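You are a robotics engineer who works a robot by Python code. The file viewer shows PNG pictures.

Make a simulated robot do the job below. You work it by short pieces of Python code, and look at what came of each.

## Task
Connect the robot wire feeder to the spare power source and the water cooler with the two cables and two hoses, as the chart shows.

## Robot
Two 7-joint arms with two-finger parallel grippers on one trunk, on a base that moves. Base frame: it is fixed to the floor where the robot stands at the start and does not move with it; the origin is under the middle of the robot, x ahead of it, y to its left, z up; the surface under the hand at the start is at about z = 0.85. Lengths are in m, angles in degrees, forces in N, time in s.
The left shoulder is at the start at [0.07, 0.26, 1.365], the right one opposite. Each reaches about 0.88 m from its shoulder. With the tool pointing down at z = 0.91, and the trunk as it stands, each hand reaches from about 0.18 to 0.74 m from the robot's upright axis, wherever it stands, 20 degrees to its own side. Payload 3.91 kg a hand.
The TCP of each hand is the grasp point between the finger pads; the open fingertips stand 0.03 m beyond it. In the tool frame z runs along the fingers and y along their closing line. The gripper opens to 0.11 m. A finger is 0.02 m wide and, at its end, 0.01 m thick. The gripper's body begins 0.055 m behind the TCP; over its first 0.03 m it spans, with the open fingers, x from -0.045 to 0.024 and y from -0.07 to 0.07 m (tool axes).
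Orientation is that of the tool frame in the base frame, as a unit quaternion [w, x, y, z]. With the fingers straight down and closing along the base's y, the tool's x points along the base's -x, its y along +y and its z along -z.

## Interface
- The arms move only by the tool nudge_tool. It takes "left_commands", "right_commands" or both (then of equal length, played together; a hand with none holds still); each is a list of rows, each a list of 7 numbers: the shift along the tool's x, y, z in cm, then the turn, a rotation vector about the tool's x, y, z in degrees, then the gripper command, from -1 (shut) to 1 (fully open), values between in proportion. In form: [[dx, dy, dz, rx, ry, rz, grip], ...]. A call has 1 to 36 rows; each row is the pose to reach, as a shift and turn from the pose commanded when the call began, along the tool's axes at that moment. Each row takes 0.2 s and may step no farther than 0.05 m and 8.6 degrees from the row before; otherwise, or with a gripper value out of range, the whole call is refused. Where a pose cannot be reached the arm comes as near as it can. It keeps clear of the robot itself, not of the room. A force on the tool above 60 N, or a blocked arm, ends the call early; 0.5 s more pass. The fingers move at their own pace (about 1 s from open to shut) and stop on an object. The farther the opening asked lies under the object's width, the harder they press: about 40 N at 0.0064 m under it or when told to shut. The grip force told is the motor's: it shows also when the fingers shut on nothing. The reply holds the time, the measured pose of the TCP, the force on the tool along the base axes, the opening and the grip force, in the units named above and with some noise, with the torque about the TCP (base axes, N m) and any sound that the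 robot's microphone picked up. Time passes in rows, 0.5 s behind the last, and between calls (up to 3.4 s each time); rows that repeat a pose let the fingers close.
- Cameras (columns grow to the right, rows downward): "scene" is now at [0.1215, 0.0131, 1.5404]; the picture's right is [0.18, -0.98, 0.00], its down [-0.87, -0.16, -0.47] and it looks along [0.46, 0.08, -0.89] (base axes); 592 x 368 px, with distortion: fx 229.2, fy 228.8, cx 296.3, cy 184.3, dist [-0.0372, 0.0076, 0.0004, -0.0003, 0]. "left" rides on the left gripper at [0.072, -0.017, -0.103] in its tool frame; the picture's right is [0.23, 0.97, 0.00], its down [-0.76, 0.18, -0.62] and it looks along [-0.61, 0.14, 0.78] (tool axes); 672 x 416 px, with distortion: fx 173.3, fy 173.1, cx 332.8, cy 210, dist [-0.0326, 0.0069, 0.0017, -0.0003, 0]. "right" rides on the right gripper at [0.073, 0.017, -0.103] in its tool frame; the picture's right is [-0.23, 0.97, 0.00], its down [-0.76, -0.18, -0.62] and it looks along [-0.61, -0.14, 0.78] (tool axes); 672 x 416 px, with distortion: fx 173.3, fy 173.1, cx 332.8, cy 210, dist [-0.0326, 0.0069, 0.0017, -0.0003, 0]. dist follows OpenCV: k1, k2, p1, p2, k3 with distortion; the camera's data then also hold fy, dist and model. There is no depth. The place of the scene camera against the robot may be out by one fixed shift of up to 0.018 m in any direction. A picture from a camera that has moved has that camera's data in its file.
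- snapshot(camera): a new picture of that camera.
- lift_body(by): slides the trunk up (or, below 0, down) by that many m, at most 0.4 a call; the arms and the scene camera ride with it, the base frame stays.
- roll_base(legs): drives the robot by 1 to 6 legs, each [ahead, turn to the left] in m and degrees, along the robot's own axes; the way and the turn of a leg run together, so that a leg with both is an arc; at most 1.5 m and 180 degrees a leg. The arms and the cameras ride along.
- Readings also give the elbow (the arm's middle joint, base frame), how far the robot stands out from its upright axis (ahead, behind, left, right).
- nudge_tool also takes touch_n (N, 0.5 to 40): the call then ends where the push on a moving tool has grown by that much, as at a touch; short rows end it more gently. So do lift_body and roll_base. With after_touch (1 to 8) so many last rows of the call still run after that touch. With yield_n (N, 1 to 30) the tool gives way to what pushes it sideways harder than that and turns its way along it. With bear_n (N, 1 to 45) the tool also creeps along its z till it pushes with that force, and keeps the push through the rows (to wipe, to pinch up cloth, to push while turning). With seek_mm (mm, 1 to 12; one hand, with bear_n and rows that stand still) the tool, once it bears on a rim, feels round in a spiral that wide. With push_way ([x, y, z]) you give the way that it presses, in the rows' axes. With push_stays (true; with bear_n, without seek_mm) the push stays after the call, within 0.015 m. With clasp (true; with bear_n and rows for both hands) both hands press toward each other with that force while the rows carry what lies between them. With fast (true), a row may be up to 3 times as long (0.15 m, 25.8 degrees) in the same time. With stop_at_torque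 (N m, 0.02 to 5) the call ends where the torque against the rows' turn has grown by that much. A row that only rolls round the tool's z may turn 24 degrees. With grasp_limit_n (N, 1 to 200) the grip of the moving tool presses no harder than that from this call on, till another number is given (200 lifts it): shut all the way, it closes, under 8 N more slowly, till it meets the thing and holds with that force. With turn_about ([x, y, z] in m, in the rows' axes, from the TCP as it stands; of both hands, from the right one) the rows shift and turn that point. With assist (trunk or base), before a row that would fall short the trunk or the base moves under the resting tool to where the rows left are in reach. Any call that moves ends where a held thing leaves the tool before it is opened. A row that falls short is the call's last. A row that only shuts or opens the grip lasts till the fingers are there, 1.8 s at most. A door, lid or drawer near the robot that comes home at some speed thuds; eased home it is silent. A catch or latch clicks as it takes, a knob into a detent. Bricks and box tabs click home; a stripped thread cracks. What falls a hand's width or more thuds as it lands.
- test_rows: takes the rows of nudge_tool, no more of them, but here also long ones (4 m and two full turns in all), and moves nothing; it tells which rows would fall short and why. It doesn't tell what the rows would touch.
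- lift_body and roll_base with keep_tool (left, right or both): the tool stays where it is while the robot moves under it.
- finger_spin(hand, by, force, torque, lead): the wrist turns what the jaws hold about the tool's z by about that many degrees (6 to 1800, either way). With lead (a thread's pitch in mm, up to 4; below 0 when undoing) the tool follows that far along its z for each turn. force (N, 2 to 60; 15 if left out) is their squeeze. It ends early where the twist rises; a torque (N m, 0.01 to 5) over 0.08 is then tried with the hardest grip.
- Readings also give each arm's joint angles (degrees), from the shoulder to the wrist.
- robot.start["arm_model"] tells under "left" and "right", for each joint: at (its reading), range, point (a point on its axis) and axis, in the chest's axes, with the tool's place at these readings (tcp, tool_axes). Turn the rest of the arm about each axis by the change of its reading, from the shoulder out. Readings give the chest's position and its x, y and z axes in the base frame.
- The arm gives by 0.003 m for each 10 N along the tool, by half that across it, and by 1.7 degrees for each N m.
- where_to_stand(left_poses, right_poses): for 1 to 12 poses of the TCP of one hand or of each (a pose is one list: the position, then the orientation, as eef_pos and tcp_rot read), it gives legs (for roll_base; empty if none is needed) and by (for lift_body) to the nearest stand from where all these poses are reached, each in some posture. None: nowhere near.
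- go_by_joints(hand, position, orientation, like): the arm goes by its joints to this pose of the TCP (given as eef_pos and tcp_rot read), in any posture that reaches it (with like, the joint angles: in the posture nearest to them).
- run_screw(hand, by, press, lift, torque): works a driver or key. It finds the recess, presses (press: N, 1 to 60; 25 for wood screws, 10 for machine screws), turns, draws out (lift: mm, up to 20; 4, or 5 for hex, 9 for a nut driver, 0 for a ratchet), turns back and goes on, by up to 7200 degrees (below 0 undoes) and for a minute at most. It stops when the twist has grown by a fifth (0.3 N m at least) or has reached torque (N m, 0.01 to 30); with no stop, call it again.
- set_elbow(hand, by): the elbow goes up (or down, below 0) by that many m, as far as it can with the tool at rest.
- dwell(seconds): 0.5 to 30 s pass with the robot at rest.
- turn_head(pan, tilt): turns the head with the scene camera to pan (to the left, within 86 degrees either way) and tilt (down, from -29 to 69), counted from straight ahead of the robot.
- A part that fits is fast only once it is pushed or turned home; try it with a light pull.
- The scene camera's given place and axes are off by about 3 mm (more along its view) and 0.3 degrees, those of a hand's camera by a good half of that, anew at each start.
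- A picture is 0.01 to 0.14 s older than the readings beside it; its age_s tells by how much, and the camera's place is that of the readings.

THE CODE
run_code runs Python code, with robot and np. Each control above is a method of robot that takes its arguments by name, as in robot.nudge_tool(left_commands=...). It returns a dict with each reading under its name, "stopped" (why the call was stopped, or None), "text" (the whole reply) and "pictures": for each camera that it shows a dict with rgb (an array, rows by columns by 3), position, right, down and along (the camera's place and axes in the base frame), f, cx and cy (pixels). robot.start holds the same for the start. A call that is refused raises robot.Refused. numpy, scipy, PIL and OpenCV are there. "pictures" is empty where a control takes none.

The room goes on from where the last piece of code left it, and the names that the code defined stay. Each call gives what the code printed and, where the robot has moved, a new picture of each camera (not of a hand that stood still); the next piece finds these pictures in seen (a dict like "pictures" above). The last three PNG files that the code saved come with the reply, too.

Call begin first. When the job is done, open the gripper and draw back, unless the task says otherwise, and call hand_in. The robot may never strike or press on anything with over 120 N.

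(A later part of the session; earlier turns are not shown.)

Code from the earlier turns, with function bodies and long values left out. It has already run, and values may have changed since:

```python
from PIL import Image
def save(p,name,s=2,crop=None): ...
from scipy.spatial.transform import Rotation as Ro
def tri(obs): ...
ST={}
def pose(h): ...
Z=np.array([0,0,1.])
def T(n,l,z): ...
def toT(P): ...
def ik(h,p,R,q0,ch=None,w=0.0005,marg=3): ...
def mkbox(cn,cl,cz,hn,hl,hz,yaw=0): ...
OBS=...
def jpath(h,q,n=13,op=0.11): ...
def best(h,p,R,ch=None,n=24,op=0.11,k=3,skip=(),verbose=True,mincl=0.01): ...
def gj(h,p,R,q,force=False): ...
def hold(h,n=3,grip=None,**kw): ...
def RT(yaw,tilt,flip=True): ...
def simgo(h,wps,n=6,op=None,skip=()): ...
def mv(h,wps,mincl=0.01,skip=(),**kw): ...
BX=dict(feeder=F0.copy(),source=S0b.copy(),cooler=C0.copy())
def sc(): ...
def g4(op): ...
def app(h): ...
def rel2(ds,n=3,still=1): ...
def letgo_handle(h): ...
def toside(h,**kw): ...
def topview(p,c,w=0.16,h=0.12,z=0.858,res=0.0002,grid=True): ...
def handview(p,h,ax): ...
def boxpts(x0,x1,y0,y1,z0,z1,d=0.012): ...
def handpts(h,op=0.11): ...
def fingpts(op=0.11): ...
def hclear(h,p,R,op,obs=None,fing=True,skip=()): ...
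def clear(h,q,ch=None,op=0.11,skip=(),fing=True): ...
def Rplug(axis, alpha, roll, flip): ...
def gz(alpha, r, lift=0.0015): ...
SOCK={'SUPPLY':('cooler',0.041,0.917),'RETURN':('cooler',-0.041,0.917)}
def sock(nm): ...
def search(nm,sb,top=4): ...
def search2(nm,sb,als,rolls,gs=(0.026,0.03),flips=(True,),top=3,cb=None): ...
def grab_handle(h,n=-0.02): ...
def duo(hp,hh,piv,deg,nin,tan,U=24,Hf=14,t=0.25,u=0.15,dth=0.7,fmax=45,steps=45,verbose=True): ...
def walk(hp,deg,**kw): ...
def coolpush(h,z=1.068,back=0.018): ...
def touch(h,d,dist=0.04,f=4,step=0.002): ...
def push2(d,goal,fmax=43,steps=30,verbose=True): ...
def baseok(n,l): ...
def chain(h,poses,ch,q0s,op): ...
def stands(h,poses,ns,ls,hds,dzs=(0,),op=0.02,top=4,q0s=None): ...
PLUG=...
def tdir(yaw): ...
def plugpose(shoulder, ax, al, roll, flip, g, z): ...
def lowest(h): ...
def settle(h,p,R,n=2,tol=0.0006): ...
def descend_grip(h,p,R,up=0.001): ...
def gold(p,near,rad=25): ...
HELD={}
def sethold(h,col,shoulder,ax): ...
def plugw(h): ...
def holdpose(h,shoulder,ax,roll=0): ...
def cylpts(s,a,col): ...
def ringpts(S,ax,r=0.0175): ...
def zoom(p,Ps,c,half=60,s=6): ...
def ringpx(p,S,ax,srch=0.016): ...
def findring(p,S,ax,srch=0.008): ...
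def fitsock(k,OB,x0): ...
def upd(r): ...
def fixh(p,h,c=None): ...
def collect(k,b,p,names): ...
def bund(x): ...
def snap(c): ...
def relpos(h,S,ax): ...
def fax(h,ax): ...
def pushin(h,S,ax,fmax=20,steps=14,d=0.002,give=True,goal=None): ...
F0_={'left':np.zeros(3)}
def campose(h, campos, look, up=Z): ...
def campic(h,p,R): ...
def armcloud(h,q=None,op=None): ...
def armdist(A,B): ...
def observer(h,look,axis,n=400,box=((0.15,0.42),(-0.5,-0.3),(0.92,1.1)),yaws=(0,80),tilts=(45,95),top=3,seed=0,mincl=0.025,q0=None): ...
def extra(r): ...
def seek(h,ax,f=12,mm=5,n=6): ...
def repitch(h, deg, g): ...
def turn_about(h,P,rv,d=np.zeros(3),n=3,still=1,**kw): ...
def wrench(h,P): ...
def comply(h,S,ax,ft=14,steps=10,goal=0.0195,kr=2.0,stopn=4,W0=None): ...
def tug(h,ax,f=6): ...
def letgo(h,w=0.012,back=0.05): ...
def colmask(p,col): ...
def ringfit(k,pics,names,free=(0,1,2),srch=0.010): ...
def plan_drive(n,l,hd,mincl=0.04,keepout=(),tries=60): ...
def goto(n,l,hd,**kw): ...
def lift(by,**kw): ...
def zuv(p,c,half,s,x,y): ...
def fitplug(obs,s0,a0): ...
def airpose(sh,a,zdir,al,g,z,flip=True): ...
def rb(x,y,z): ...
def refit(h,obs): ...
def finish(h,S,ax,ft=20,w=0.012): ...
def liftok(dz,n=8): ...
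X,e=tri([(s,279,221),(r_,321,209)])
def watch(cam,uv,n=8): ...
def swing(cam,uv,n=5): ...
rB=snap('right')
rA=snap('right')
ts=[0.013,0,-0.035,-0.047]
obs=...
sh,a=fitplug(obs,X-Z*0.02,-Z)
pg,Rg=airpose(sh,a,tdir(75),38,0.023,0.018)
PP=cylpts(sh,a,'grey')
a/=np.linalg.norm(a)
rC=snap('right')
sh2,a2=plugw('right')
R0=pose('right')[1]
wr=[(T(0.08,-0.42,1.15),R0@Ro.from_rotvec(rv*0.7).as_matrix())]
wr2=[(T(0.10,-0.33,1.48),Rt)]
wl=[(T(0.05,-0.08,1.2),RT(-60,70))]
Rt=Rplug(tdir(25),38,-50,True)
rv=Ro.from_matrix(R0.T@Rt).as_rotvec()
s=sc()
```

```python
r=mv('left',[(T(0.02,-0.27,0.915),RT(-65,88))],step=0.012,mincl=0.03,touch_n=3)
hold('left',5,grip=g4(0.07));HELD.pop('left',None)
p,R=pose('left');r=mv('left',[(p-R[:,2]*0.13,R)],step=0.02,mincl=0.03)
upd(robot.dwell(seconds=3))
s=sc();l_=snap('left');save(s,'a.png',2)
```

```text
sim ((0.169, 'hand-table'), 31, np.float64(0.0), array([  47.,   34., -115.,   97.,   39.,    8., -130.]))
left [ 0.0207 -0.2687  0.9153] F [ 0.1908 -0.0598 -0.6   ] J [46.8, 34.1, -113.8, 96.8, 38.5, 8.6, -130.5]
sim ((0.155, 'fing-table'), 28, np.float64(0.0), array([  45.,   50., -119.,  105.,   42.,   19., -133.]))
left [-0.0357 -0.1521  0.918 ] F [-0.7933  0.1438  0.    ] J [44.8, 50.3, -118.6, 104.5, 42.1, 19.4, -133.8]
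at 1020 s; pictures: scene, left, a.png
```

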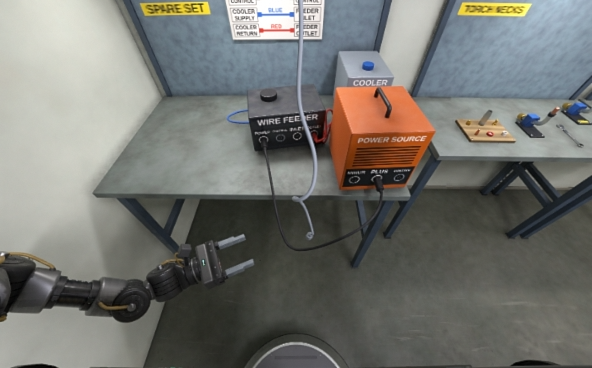

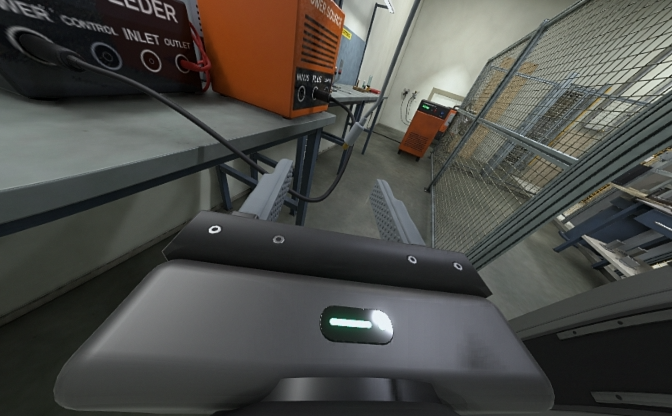

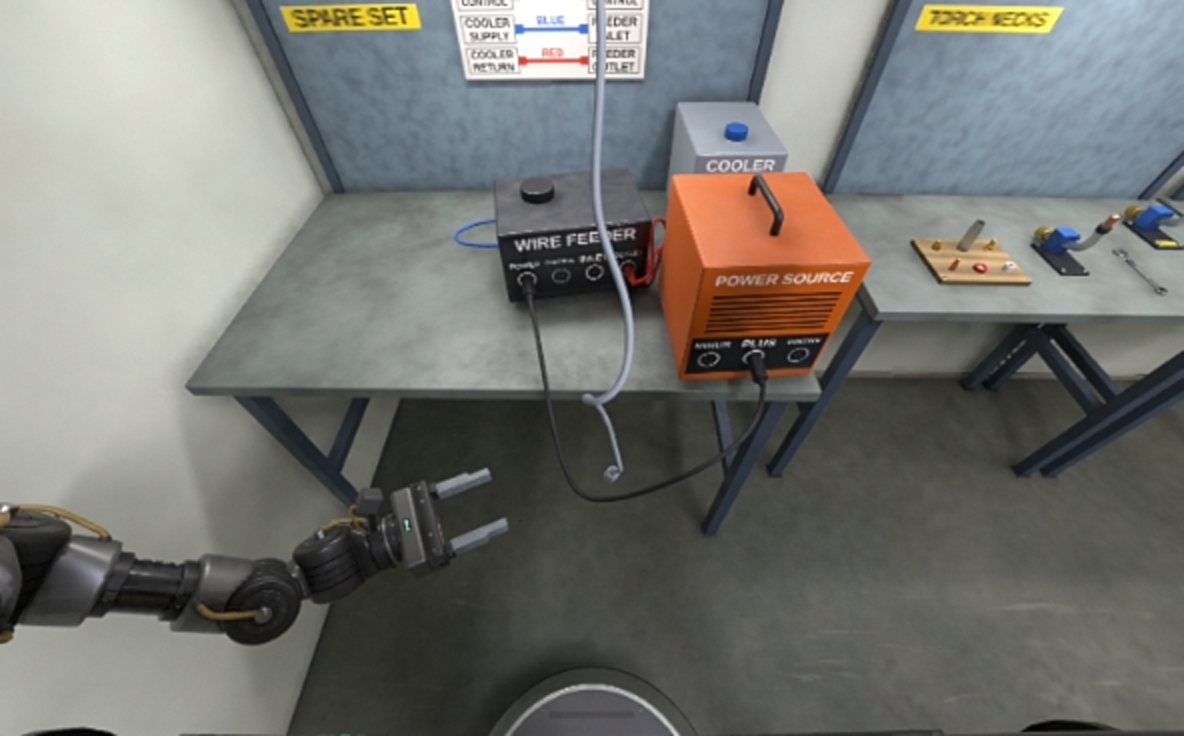

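```python
upd(robot.dwell(seconds=18))
s=sc();l_=snap('left');g=gold(l_,np.array([347,145]),40);print(g)
Image.fromarray(np.hstack([zoom(s,None,T(0.03,-0.34,0.9),35,10),zoom(l_,None,T(0.03,-0.34,0.9),35,10)])).save('b.png')
R=RT(-65,57,False);p=T(0.03,-0.34,0.9)-R[:,2]*0.15
o=best('left',p,R,n=14,op=0.06,k=3)
```

```text
(array([336.6667, 144.8333]), np.int32(30))
   15 [ 13.  28. -24. 129. -66. -30.  59.] [-0.25  0.12  1.  ] [(0.25, 'hand-table'), (0.28, 'arm-lwall')]
   15 [ 15.  31. -29. 129. -62. -30.  59.] [-0.25  0.14  1.01] [(0.25, 'hand-table'), (0.265, 'arm-lwall')]
   15 [ 20.  37. -39. 129. -51. -30.  59.] [-0.23  0.17  1.03] [(0.235, 'arm-lwall'), (0.25, 'hand-table')]
at 1041 s; pictures: scene, b.png
```

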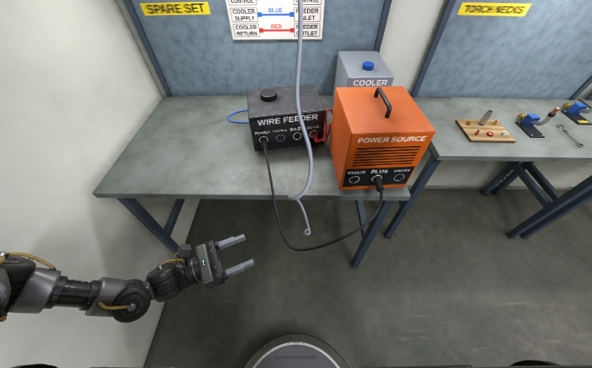

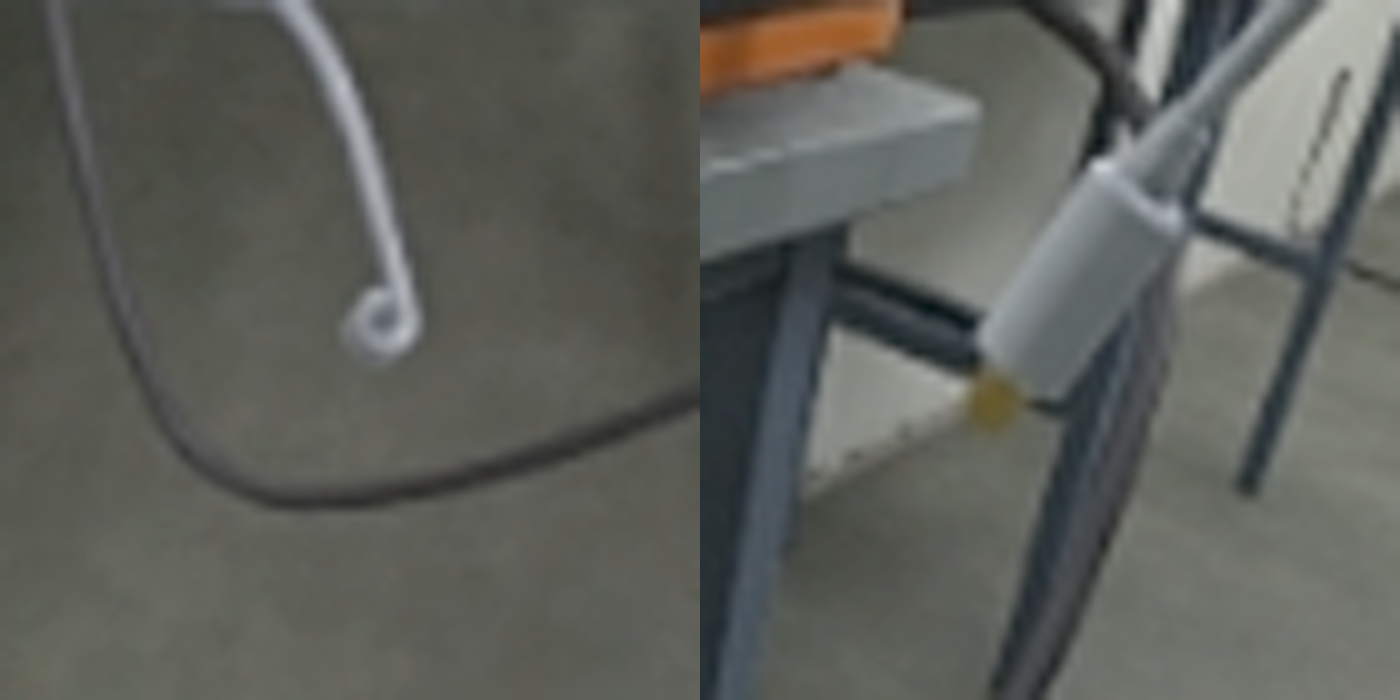

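```python
C=T(0.03,-0.34,0.9)
obs=[(s,0,zuv(s,C,35,10,372,325)),(s,-0.034,zuv(s,C,35,10,385,320))]+[(l_,t,zuv(l_,C,35,10,*q)) for t,q in zip([0.013,0,-0.034,-0.046],[(285,415),(320,368),(438,198),(490,125)])]
sh,a=fitplug(obs,C,-Z);print(toT(sh),toT(a))
pg,Rg=airpose(sh,a,tdir(-70),33,0.022,0.018);p1=pg-Rg[:,2]*0.10
print(toT(p1),toT(Rg[:,2]),toT(Rg[:,0]))
o=best('left',p1,Rg,n=14,op=0.06,k=3)
q=sorted([x for x in o if x[0]>=o[0][0]-3],key=lambda x:abs(x[1][2]+70))[0][1];print(q.round(),jpath('left',q,op=0.07),armdist(armcloud('left',q),armcloud('right')))
```

```text
res [ 0.2  1.2 -0.   0.2 -0.5  0.3  0.1 -0.8  0.2 -0.5 -0.4  0.4]
[ 0.0385 -0.3434  0.8958] [ 0.3533  0.0527 -0.934 ]
[-0.0234 -0.2543  0.9698] [ 0.4588 -0.7645 -0.4527] [ 0.1233  0.5594 -0.8197]
   17 [  3.  20. -20. 127. -56. -35.  20.] [-0.31  0.07  0.96] [(0.253, 'hand-table'), (0.291, 'hand-apron')]
   17 [  5.  24. -26. 127. -50. -35.  21.] [-0.3   0.09  0.97] [(0.253, 'hand-table'), (0.291, 'hand-apron')]
   17 [ 10.  31. -38. 127. -38. -34.  22.] [-0.27  0.13  1.  ] [(0.253, 'hand-table'), (0.268, 'arm-lwall')]
[ 25.  41. -64. 128. -16. -33.  24.] (0.174, 'arm-lwall', np.float64(0.0)) 0.44329086302419585
at 1041 s; pictures: none, as the robot has not moved
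```

```python
r=gj('left',p1,Rg,q);hold('left',3,grip=g4(0.05))
lA=snap('left')
p2,R2=airpose(sh,a,tdir(-45),33,0.022,0.075);r=mv('left',[(p2,R2)],step=0.02,mincl=0.03)
print(swing('left',(340,135),3));lB=snap('left')
C=sh-a*0.015;PP=cylpts(sh,a,'grey')
Image.fromarray(np.hstack([zoom(lA,PP,C,35,10),zoom(lB,PP,C,35,10)])).save('a.png')
```

```text
ik [ 25.  41. -64. 128. -16. -33.  24.] 0.0 path (0.174, 'arm-lwall', np.float64(0.0))
left p [0.0534, -0.2493, 0.9697] F [0.0, 0.3, 0.6] T [0.01, -0.01, -0.02] open 0.0703 0.2 J [24.7, 40.7, -63.1, 127.5, -17.0, -33.6, 24.2] elb [-0.2618, 0.1059, 1.0469]
  stopped: None | ['stops so far: 5, the hardest at 80 N']
sim ((0.207, 'fing-table'), 17, np.float64(0.0), array([  2.,  22., -59., 122.,  19., -37., -10.]))
left [-0.0234 -0.3028  0.944 ] F [-0.6623 -0.1068 -0.3   ] J [2.0, 21.3, -58.8, 121.9, 18.9, -37.6, -10.8]
[([339.3, 127.3], 84), ([339.2, 127.3], 84), ([338.9, 127.5], 87)]
at 1049 s; pictures: scene, left, a.png
```

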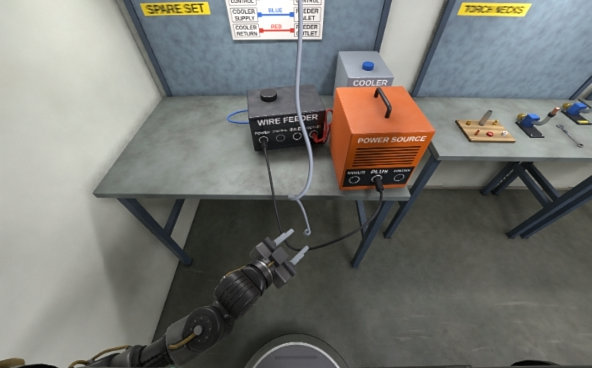

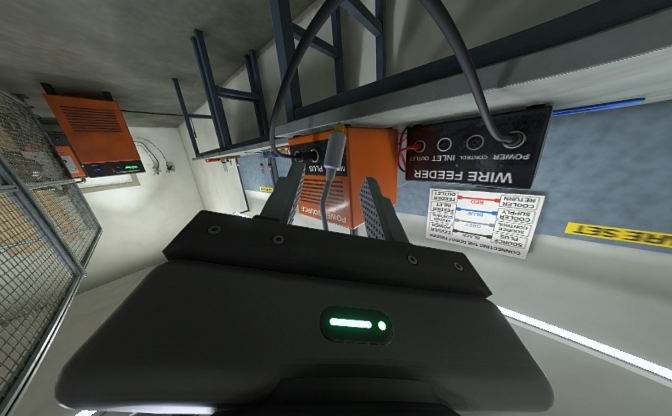

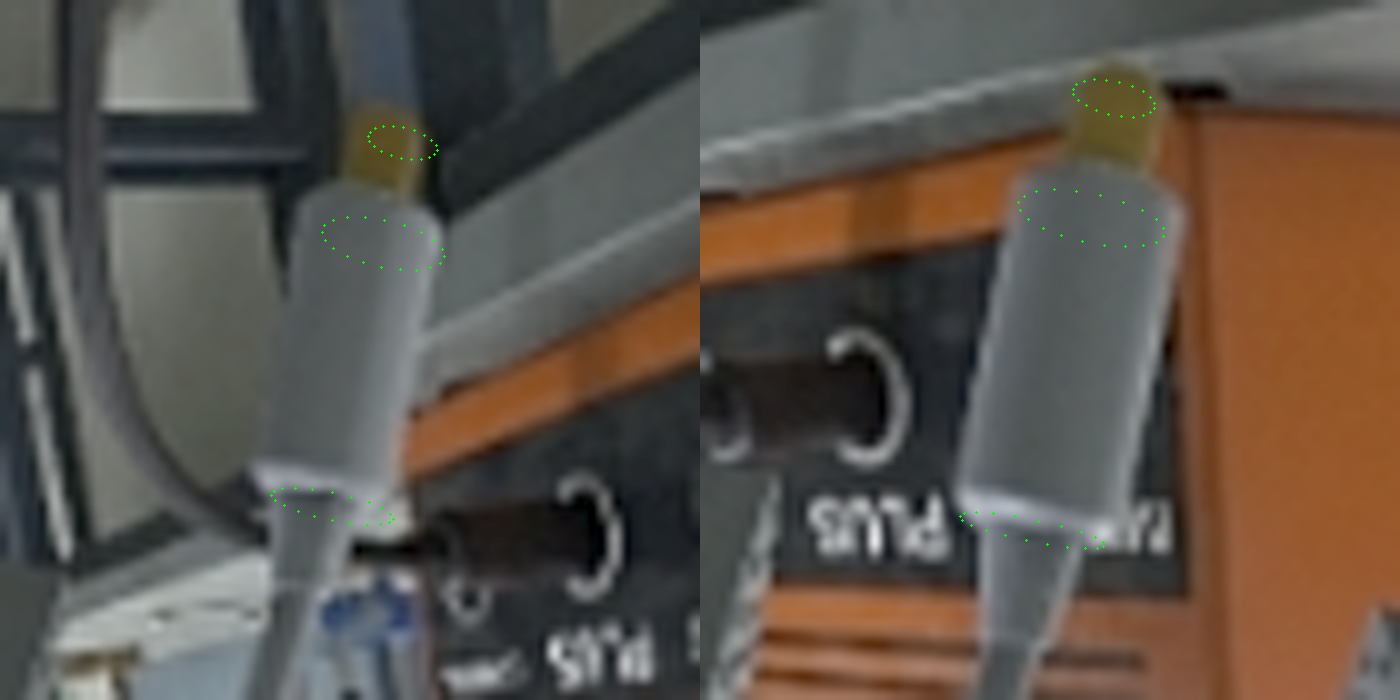

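```python
ts=[0.013,0,-0.034,-0.046]
obs2=obs[2:]+[(lA,t,zuv(lA,C,35,10,*q)) for t,q in zip(ts,[(387,118),(370,215),(323,485),(303,582)])]+[(lB,t,zuv(lB,C,35,10,*q)) for t,q in zip(ts,[(420,80),(398,195),(340,515),(315,638)])]
sh,a=fitplug(obs2,sh,a);print(toT(sh),toT(a))
pg,Rg=airpose(sh,a,tdir(-60),33,0.022,0.018)
r=mv('left',[(pg-Rg[:,2]*0.045,Rg),(pg,Rg)],step=0.012,grip=g4(0.04),mincl=0.03);settle('left',pg,Rg)
lC=snap('left');PP=cylpts(sh,a,'grey')
Image.fromarray(zoom(lC,PP,sh-a*0.015,50,7)).save('a.png')
```

```text
res [-0.2  1.9  0.4  0.7  0.3  0.8 -0.3  1.6  0.7  0.5  0.6  1.2  0.5  1.   0.8  0.6 -0.2 -0.3 -0.3  0.6 -0.4  0.5  0.  -0.8]
[ 0.0365 -0.341   0.8943] [ 0.3351  0.0658 -0.9399]
sim ((0.159, 'fing-table'), 22, np.float64(0.0), array([ 18.,  23., -61., 112.,  -5., -37.,  10.]))
left [ 0.0179 -0.329   0.9201] F [-0.1966  0.376  -0.3   ] J [17.7, 23.4, -61.1, 112.1, -4.4, -36.4, 9.7]
at 1052 s; pictures: scene, left, a.png
```

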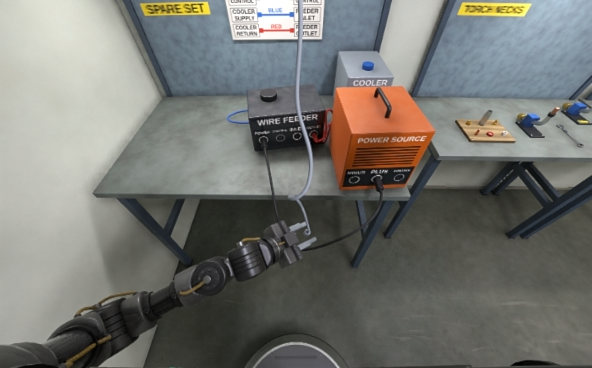

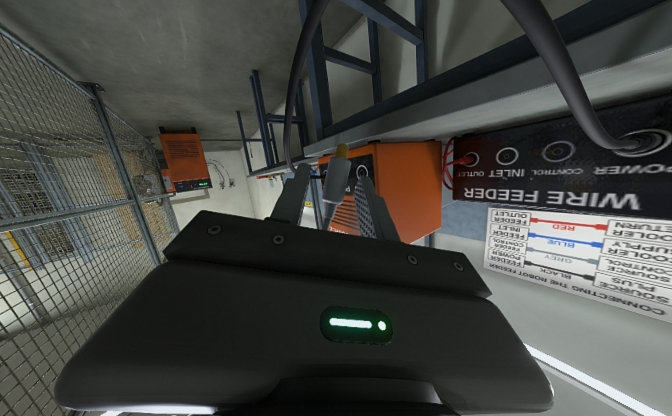

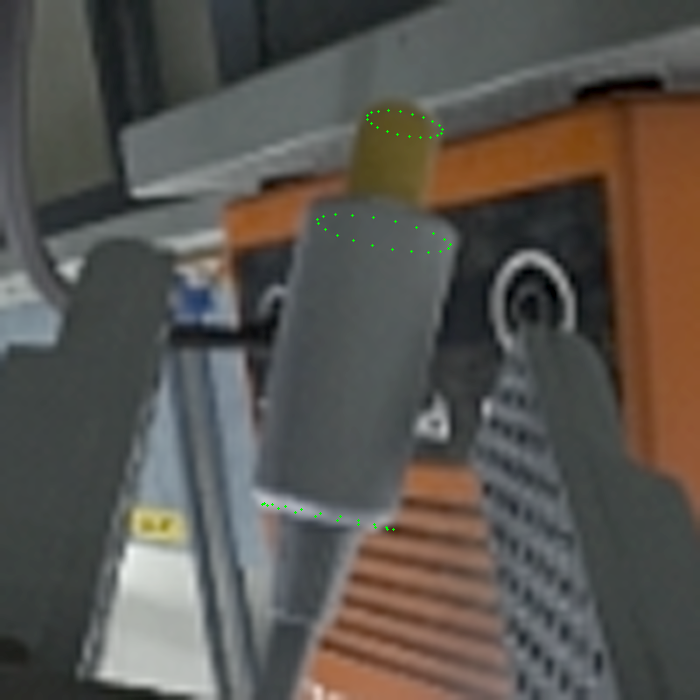

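```python
PLUG['grey']['r']=0.009
hold('left',7,grip=-1);print(ST['left_opening'],ST['left_gripper_force'])
sethold('left','grey',sh+a*0.0005,a)
S,ax=sock('FCTRL');u=np.cross(Z,ax)
Rl=holdpose('left',S,tdir(0),25)[1];R0=pose('left')[1];rv=Ro.from_matrix(R0.T@Rl).as_rotvec();print(np.degrees(rv))
wl=[(T(0.06,-0.2,1.02),R0@Ro.from_rotvec(rv*0.5).as_matrix()),(T(0.12,-0.15,1.12),Rl)]
print(simgo('left',wl))
r=mv('left',wl,step=0.02,mincl=0.03)
Rr=holdpose('right',S,tdir(10),-45)[1]
r=mv('right',[(T(0.08,-0.5,1.22),Rr)],step=0.025,mincl=0.03)
s=sc();save(s,'a.png',2)
for nm,h,roll in(('FCTRL','left',25),('SCTRL','right',-40)):
    S_,a_=sock(nm);pp,R=holdpose(h,S_-a_*0.02,a_,roll);print(nm,hclear(h,pp+a_*0.02,R,0.016,fing=False)[:2])
    stands(h,[(pp-a_*0.05,R),(pp+a_*0.02,R)],(-0.3,-0.36),(-0.45,-0.52),(0,10),op=0.016,top=8,q0s=[ST[h+'_joint angles']])
```

```text
0.0158 40.0
held [0.019  0.     0.0304] [0.8357 0.     0.5492] alpha 33.3
[ 24.3645  20.7418 105.1078]
((0.17, 'fing-table'), 7, np.float64(0.0), array([ 79.,  39., -69., 123., -77., -30.,  -8.]))
sim ((0.17, 'fing-table'), 7, np.float64(0.0), array([ 79.,  39., -69., 123., -77., -30.,  -8.]))
left [ 0.1209 -0.1496  1.1197] F [-0.0769  0.7577 -0.4   ] J [83.9, 39.9, -77.1, 123.5, -71.5, -28.9, -7.4]
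sim ((0.151, 'fing-source'), 12, np.float64(0.0), array([ 97.,  63., -86., 132., -42.,  -9., -14.]))
right [ 0.0781 -0.4997  1.2208] F [-0.5198 -0.9899 -0.2   ] J [98.1, 62.9, -86.7, 132.4, -42.2, -8.1, -13.6]
FCTRL [(0.018, 'hand-feeder'), (0.067, 'wrist-feeder')]
(25, (-0.3, -0.45, 0, 0), (9, ''), [array([ 64.,  34., -94.,  82., -25., -29., -44.]), array([ 67.,  27., -94.,  63., -26., -17., -48.])])
(25, (-0.3, -0.45, 10, 0), (9, ''), [array([ 66.,  19., -94.,  69., -27., -24., -49.]), array([ 68.,   8., -95.,  43., -27.,  -8., -54.])])
(25, (-0.3, -0.52, 0, 0), (9, ''), [array([ 63.,  41., -92.,  82., -24., -23., -49.]), array([ 66.,  33., -92.,  61., -25., -11., -53.])])
(25, (-0.3, -0.52, 10, 0), (9, ''), [array([ 65.,  26., -91.,  69., -27., -18., -54.]), array([ 68.,  14., -93.,  41., -28.,  -2., -59.])])
(25, (-0.36, -0.45, 0, 0), (9, ''), [array([ 64.,  27., -90.,  65., -27., -21., -50.]), array([ 68.,  14., -92.,  34., -27.,  -2., -56.])])
(25, (-0.36, -0.52, 0, 0), (9, ''), [array([ 64.,  33., -90.,  65., -26., -14., -53.]), array([ 68.,  19., -94.,  32., -26.,   5., -57.])])
(-69, (-0.36, -0.45, 10, 0), (9, ''), [array([ 67.,   9., -92.,  47., -28., -12., -55.])])
(-70, (-0.36, -0.52, 10, 0), (9, ''), [array([ 66.,  15., -90.,  46., -29.,  -7., -60.])])
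SCTRL [(0.051, 'hand-source'), (0.075, 'hand-table')]
(25, (-0.3, -0.45, 0, 0), (9, ''), [array([ 38.,  61., -91., 116.,   6., -21., -71.]), array([ 45.,  56., -89., 106.,  -2., -17., -64.])])
(25, (-0.3, -0.52, 0, 0), (9, ''), [array([  46.,   52., -102.,  118.,   12.,  -32.,  -70.]), array([  52.,   48., -100.,  107.,    3.,  -27.,  -61.])])
(25, (-0.36, -0.45, 0, 0), (9, ''), [array([  53.,   57., -103.,  107.,    5.,  -17.,  -62.]), array([  58.,   50., -101.,   96.,   -1.,  -11.,  -57.])])
(25, (-0.36, -0.45, 10, 0), (9, ''), [array([ 34.,  68., -87., 113.,  10., -18., -67.]), array([ 41.,  63., -85., 103.,   1., -13., -61.])])
(25, (-0.36, -0.52, 0, 0), (9, ''), [array([  53.,   48., -103.,  109.,    5.,  -27.,  -61.]), array([  58.,   43., -101.,   97.,   -1.,  -20.,  -55.])])
(25, (-0.36, -0.52, 10, 0), (9, ''), [array([ 34.,  60., -85., 115.,   8., -29., -68.]), array([ 41.,  56., -83., 105.,  -1., -23., -61.])])
(24, (-0.3, -0.45, 10, 0), (9, ''), [array([  41.,   70., -109.,  120.,   27.,  -21.,  -73.]), array([  49.,   67., -106.,  112.,   16.,  -18.,  -63.])])
(21, (-0.3, -0.52, 10, 0), (9, ''), [array([  38.,   61., -103.,  123.,   26.,  -33.,  -77.]), array([  46.,   59., -100.,  114.,   14.,  -29.,  -64.])])
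at 1061 s; pictures: scene, right, left, a.png
```

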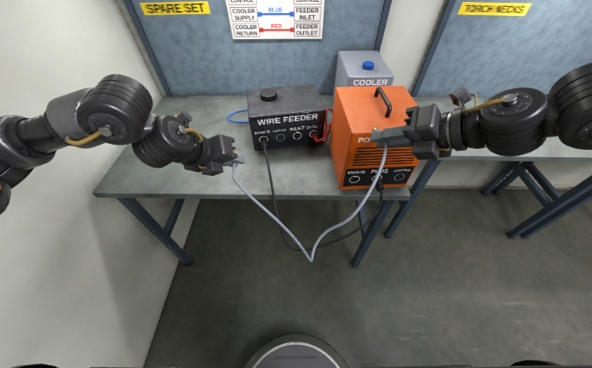

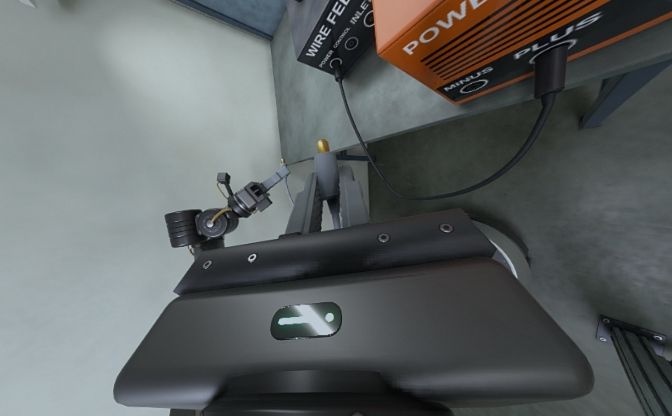

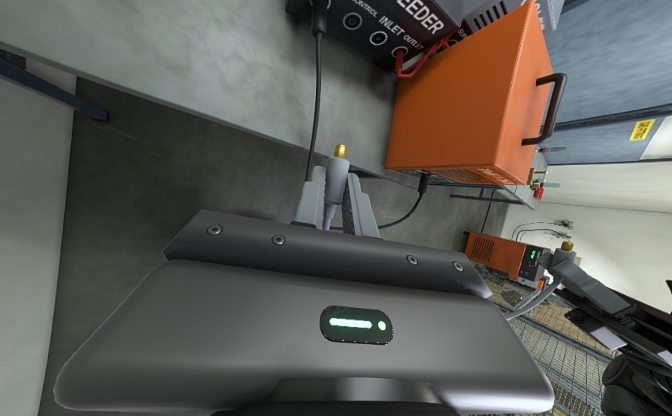

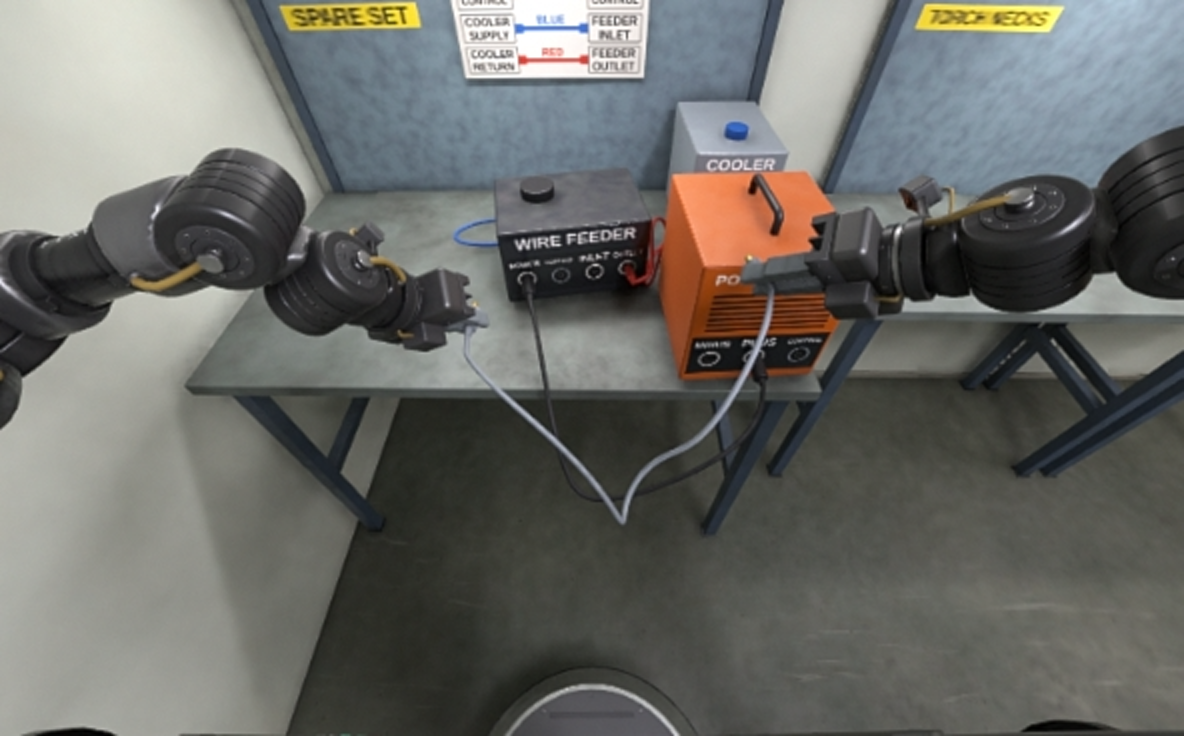

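```python
def addplug(nm,L,r):
    S_,a_=sock(nm);c=toT(S_-a_*L/2);OBS['p'+nm]=mkbox(c[0],c[1],c[2],L/2,r,r,BX[SOCK[nm][0]][2])
addplug('POWER',0.12,0.012);addplug('PLUS',0.09,0.012);addplug('OUTLET',0.05,0.008);addplug('RETURN',0.05,0.008)
r=goto(-0.29,-0.47,0)
for roll in(-10,0,10,20):
    pp,R=holdpose('left',S-ax*0.018,ax,roll);q,e=ik('left',pp,R,np.array(ST['left_joint angles']))
    print(roll,hclear('left',pp+ax*0.018,R,0.03,fing=False),hclear('left',pp,R,0.03,fing=False)[:1],q.round())
for roll in(-20,-30,-40,-50):
    S_,a_=sock('SCTRL');pp,R=holdpose('right',S_,a_,roll);print(roll,hclear('right',pp,R,0.03))
```

```text
route [[0.16, 0.0], [0.0, 40.95], [-0.25, 0.0], [0.0, -41.55], [0.16, 0.0]] clear 0.07
base [-0.2896 -0.4761  0.    ] -0.5 None
-10 [(0.032, 'hand-feeder'), (0.043, 'hand-pPOWER'), (0.068, 'wrist-feeder')] [(0.043, 'hand-feeder')] [ 77.  17. -98.  64. -62. -39. -39.]
0 [(0.032, 'hand-feeder'), (0.033, 'hand-pPOWER'), (0.068, 'wrist-feeder')] [(0.033, 'hand-pPOWER')] [ 76.  24. -96.  70. -54. -35. -40.]
10 [(0.022, 'hand-pPOWER'), (0.027, 'hand-feeder'), (0.068, 'wrist-feeder')] [(0.022, 'hand-pPOWER')] [ 74.  29. -94.  75. -45. -31. -42.]
20 [(0.011, 'hand-pPOWER'), (0.02, 'hand-feeder'), (0.067, 'wrist-feeder')] [(0.011, 'hand-pPOWER')] [ 70.  34. -90.  77. -36. -26. -45.]
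-20 [(0.01, 'fing-source'), (0.028, 'hand-source'), (0.038, 'fing-pPLUS')]
-30 [(0.01, 'fing-source'), (0.038, 'fing-pPLUS'), (0.04, 'fing-table')]
-40 [(0.01, 'fing-source'), (0.038, 'fing-pPLUS'), (0.038, 'fing-table')]
-50 [(0.01, 'fing-source'), (0.037, 'fing-table'), (0.039, 'fing-pPLUS')]
at 1070 s; pictures: scene, right, left
```

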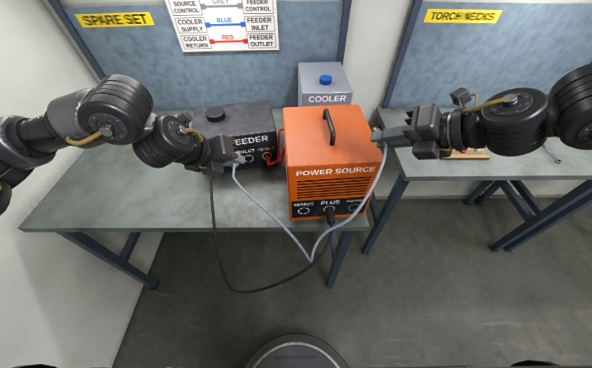

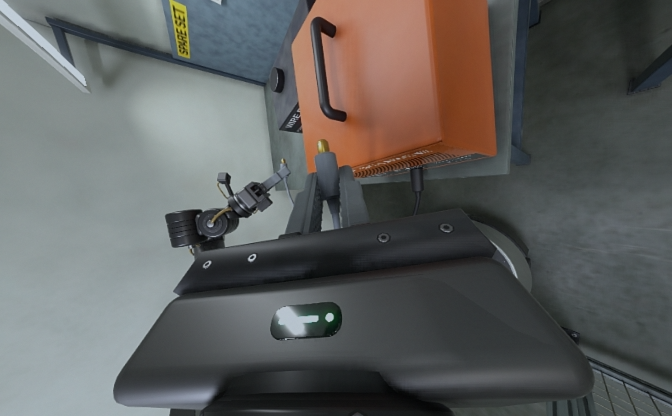

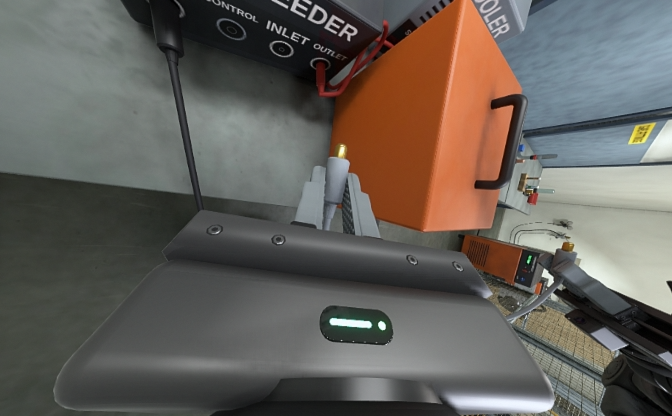

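```python
pp,Rl=holdpose('left',S-ax*0.019,ax,3)
Ro_=RT(42,62);po=T(0.19,-0.43,1.03)
qr,e=ik('right',po,Ro_,np.array(ST['right_joint angles']));ql,e2=ik('left',pp-ax*0.05,Rl,np.array(ST['left_joint angles']))
print(qr.round(),e,clear('right',qr,None,0.016),armdist(armcloud('right',qr),armcloud('left',ql)))
r=mv('left',[(T(0.30,-0.25,1.06),Rl)],step=0.025,mincl=0.02)
r=mv('right',[(T(0.14,-0.50,1.15),Ro_),(po,Ro_)],step=0.025,mincl=0.02)
r=mv('left',[(pp-ax*0.05+Z*0.01,Rl)],step=0.02,mincl=0.015)
l0=snap('left');r0=snap('right')
r=mv('left',[(pp-ax*0.015,Rl)],step=0.012,mincl=0.015)
l1=snap('left');r1=snap('right')
ringfit('feeder',[l0,l1,r1],['FCTRL','INLET'])
S,ax=sock('FCTRL');u=np.cross(Z,ax);sh2,a2=plugw('left');PP=np.vstack([cylpts(sh2,a2,'grey'),ringpts(S,ax)])
Image.fromarray(np.hstack([zoom(l1,PP,S-ax*0.015,40,9),zoom(r1,PP,S-ax*0.015,24,15)])).save('a.png')
```

```text
[  75.   19. -114.  120.    7.  -61.  -94.] 6.606514820387202e-05 [(0.031, 'hand-source'), (0.036, 'fing-source'), (0.091, 'wrist-source')] 0.09427960372358726
sim ((0.107, 'fing-pPOWER'), 1, np.float64(0.0), array([ 88.,  34., -91., 109., -83., -36.,  -3.]))
left [ 0.3024 -0.2513  1.059 ] F [-0.0598 -0.1908 -0.3   ] J [97.8, 31.8, -107.4, 110.7, -72.1, -31.9, -0.3]
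sim ((0.031, 'hand-source'), 1, np.float64(0.016), array([  88.,   11., -131.,  120.,   15.,  -62.,  -81.]))
right [ 0.1576 -0.5442  1.1693] F [-0.7164 -0.6139  0.1   ] J [120.8, 24.7, -139.3, 143.7, 1.1, -53.5, -44.3]
sim ((0.037, 'fing-pPOWER'), 15, np.float64(0.0), array([  85.,   26., -112.,   88.,  -51.,  -35.,  -21.]))
left [ 0.3607 -0.2595  0.9438] F [-0.215  -0.3518 -0.4   ] J [85.1, 26.1, -112.2, 87.7, -52.1, -34.3, -19.9]
sim ((0.03, 'hand-pPOWER'), 33, np.float64(0.0), array([  84.,   24., -113.,   78.,  -47.,  -30.,  -27.]))
left [ 0.3947 -0.2536  0.9287] F [-0.1139 -0.6979  0.5   ] J [83.3, 24.5, -112.7, 78.2, -46.0, -29.9, -27.6]
feeder [ 0.575  -0.259  10.1209] from start [ 0.0106  0.0143 -7.2791] ['FCTRL', 'INLET', 'FCTRL', 'INLET', 'FCTRL'] [ 0.  -0.  -0.4 -0.1  0.3  0.1  0.1 -0.  -0.2  0.1]
at 1078 s; pictures: scene, right, left, a.png
```

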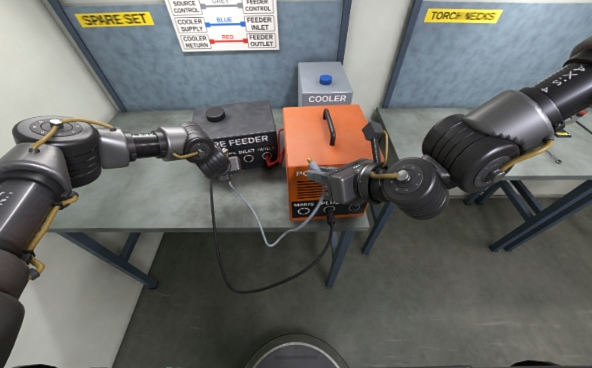

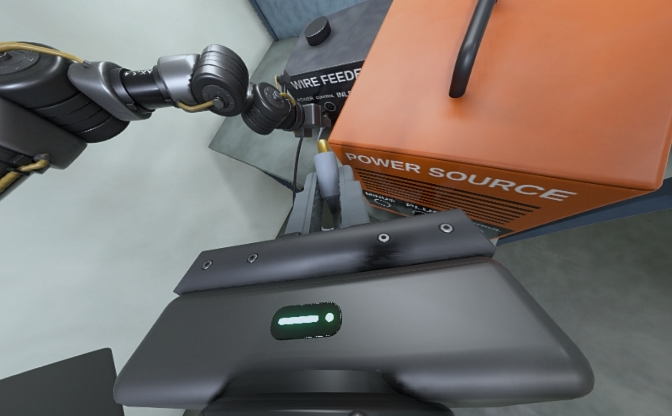

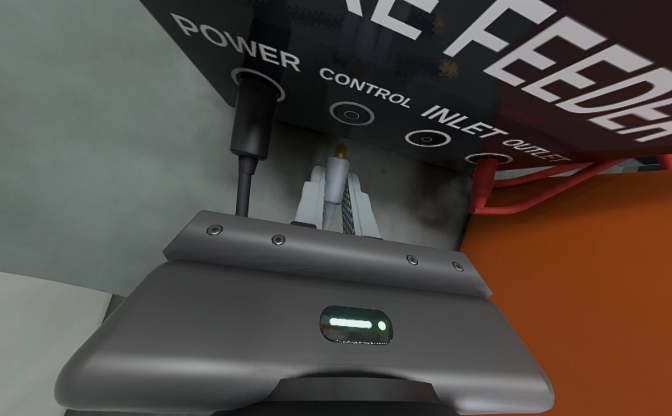

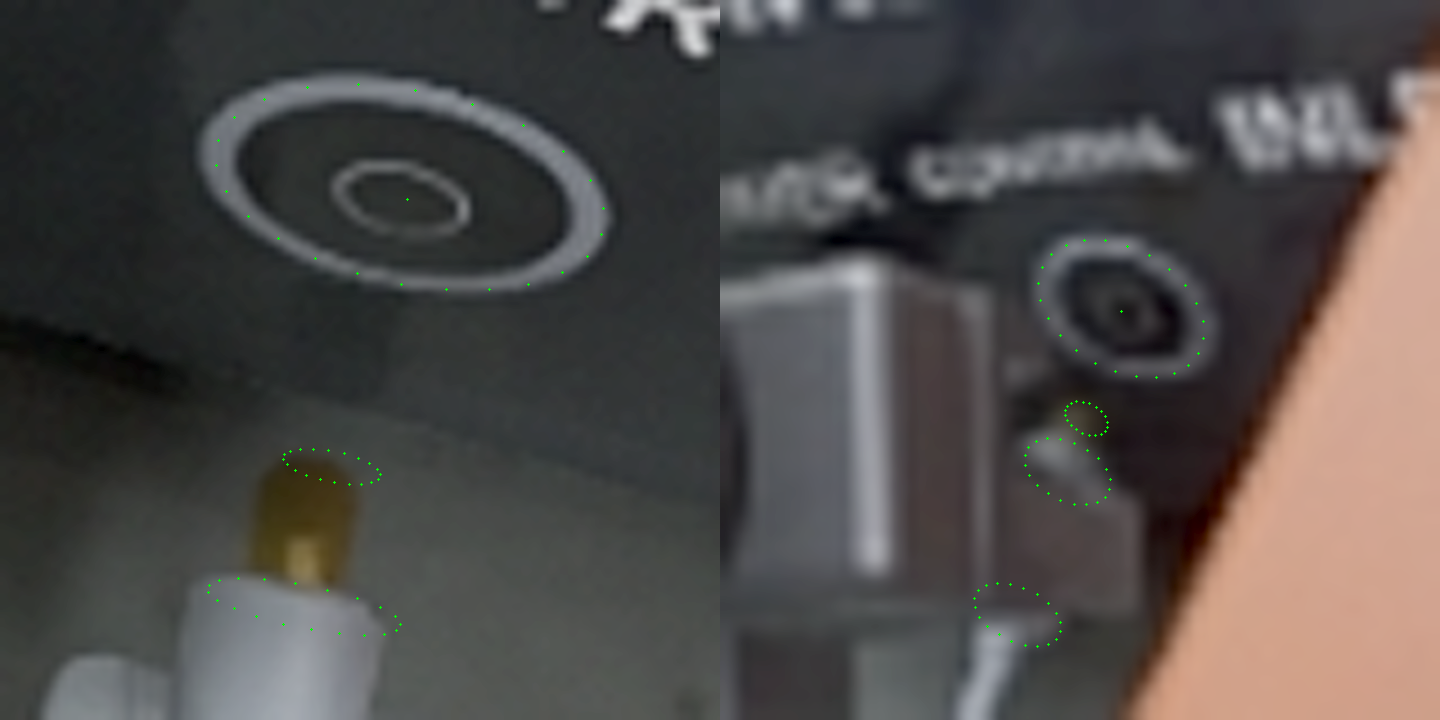

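```python
pp,Rl=holdpose('left',S-ax*0.018-u*0.0013,ax,3)
r=mv('left',[(pp,Rl)],step=0.006,mincl=0.012,touch_n=6);print(settle('left',pp,Rl),relpos('left',S,ax))
hold('left',3);F0_['left']=app('left');W0=wrench('left',S)
pushin('left',S,ax,fmax=5,steps=6,d=0.002)
l1=snap('left');r1=snap('right')
Image.fromarray(np.hstack([zoom(l1,None,S,30,12),zoom(r1,None,S,24,15)])).save('a.png')
```

```text
sim ((0.026, 'fing-feeder'), 34, np.float64(0.0), array([  84.,   23., -113.,   73.,  -45.,  -26.,  -31.]))
left [ 0.413  -0.2517  0.9321] F [ 0.7748 -0.8716 -0.1   ] J [83.6, 23.2, -112.7, 73.5, -45.1, -26.7, -31.1]
[0.0016 0.0002 0.0009] [-0.0036 -0.0015  0.0005]
0 [-0.0026 -0.0014  0.0001] [0.  0.9 0.4] [0.0, 0.0, 0.01] 
1 [-0.0011 -0.0001 -0.0002] [0.1 1.  0.9] [-0.03, 0.01, -0.01] 
2 [ 0.0027 -0.0012 -0.0012] [1.6 2.2 2.4] [-0.08, 0.07, -0.07] 
3 [ 0.003  -0.0011 -0.002 ] [ 2.8 -0.1  1.4] [-0.08, 0.11, 0.0] 
4 [ 0.0032  0.0001 -0.0015] [5.1 2.  0.2] [-0.05, 0.01, 0.02]
at 1086 s; pictures: scene, left, a.png
```

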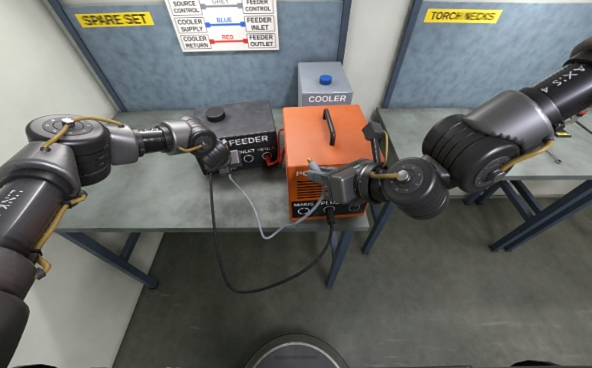

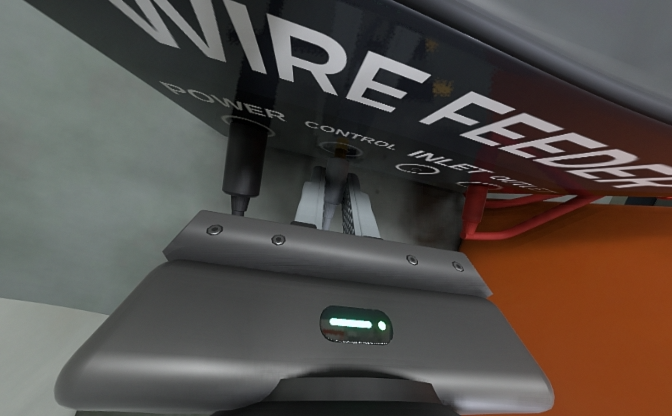

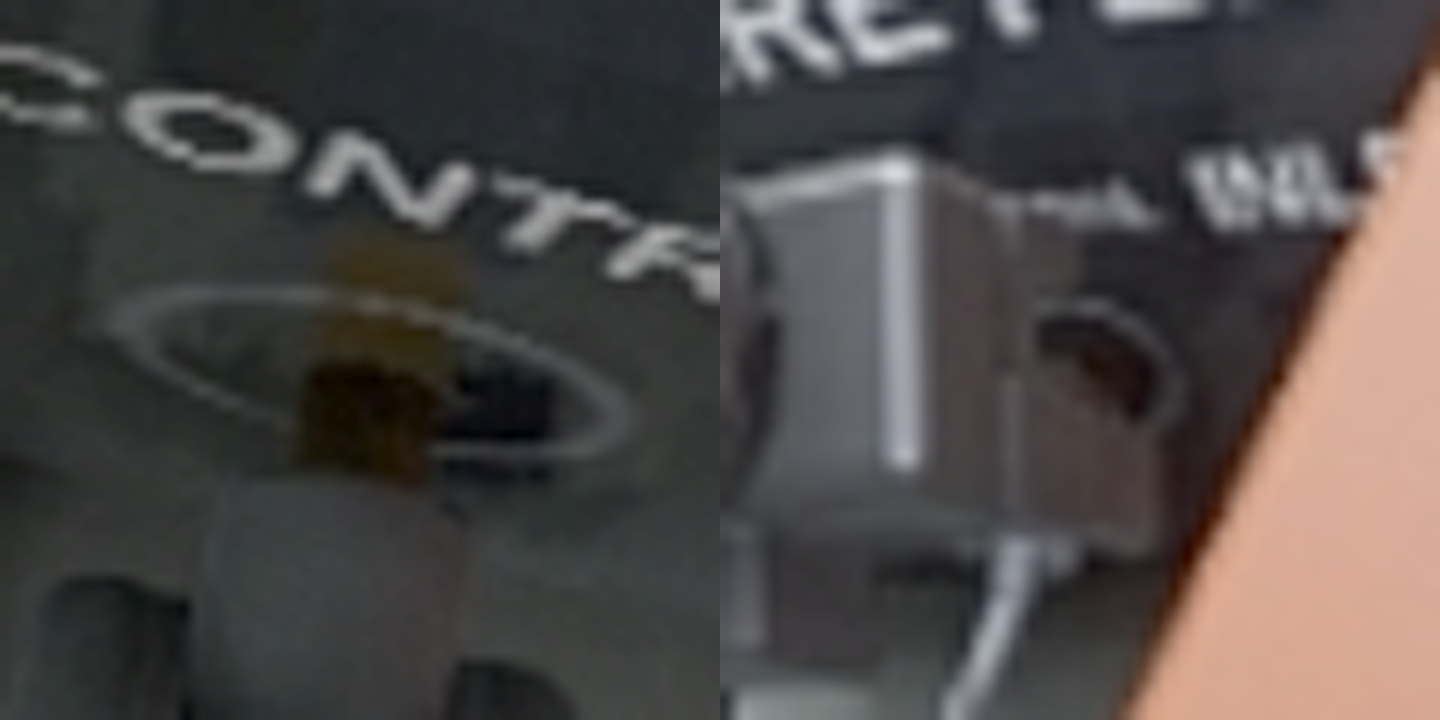

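```python
comply('left',S,ax,ft=19,steps=10,kr=3,stopn=2)
l1=snap('left')
Image.fromarray(zoom(l1,None,S,30,12)).save('a.png')
```

```text
0 [ 0.0066 -0.0015  0.0001] F [ 6.6 -0.5 -0.3] M(u,z) 0.02 -0.01 pitch -0.3 
1 [ 0.0072 -0.0014  0.0001] F [ 8.5  0.4 -0.3] M(u,z) -0.02 0.02 pitch -0.4 
2 [ 0.0069 -0.0009 -0.0011] F [13.1 -1.5  0.1] M(u,z) -0.04 -0.01 pitch -0.6 
  >> heard: snap
3 [ 0.0117 -0.0014 -0.0001] F [ 9.  -1.3  0.2] M(u,z) -0.01 -0.0 pitch -0.3 
4 [ 0.012  -0.0013 -0.0001] F [12.6 -1.7  0.7] M(u,z) -0.03 -0.05 pitch -0.6 
5 [ 0.0122 -0.0013 -0.0001] F [20.3 -2.2 -0.4] M(u,z) -0.09 -0.08 pitch -0.6 
6 [ 0.0121 -0.0013 -0.0002] F [20.  -2.1 -0.4] M(u,z) -0.09 -0.08 pitch -0.5 
7 [ 0.0119 -0.0002 -0.0015] F [17.7  0.2  2.1] M(u,z) -0.03 0.09 pitch -0.2
at 1095 s; pictures: scene, left, a.png
```

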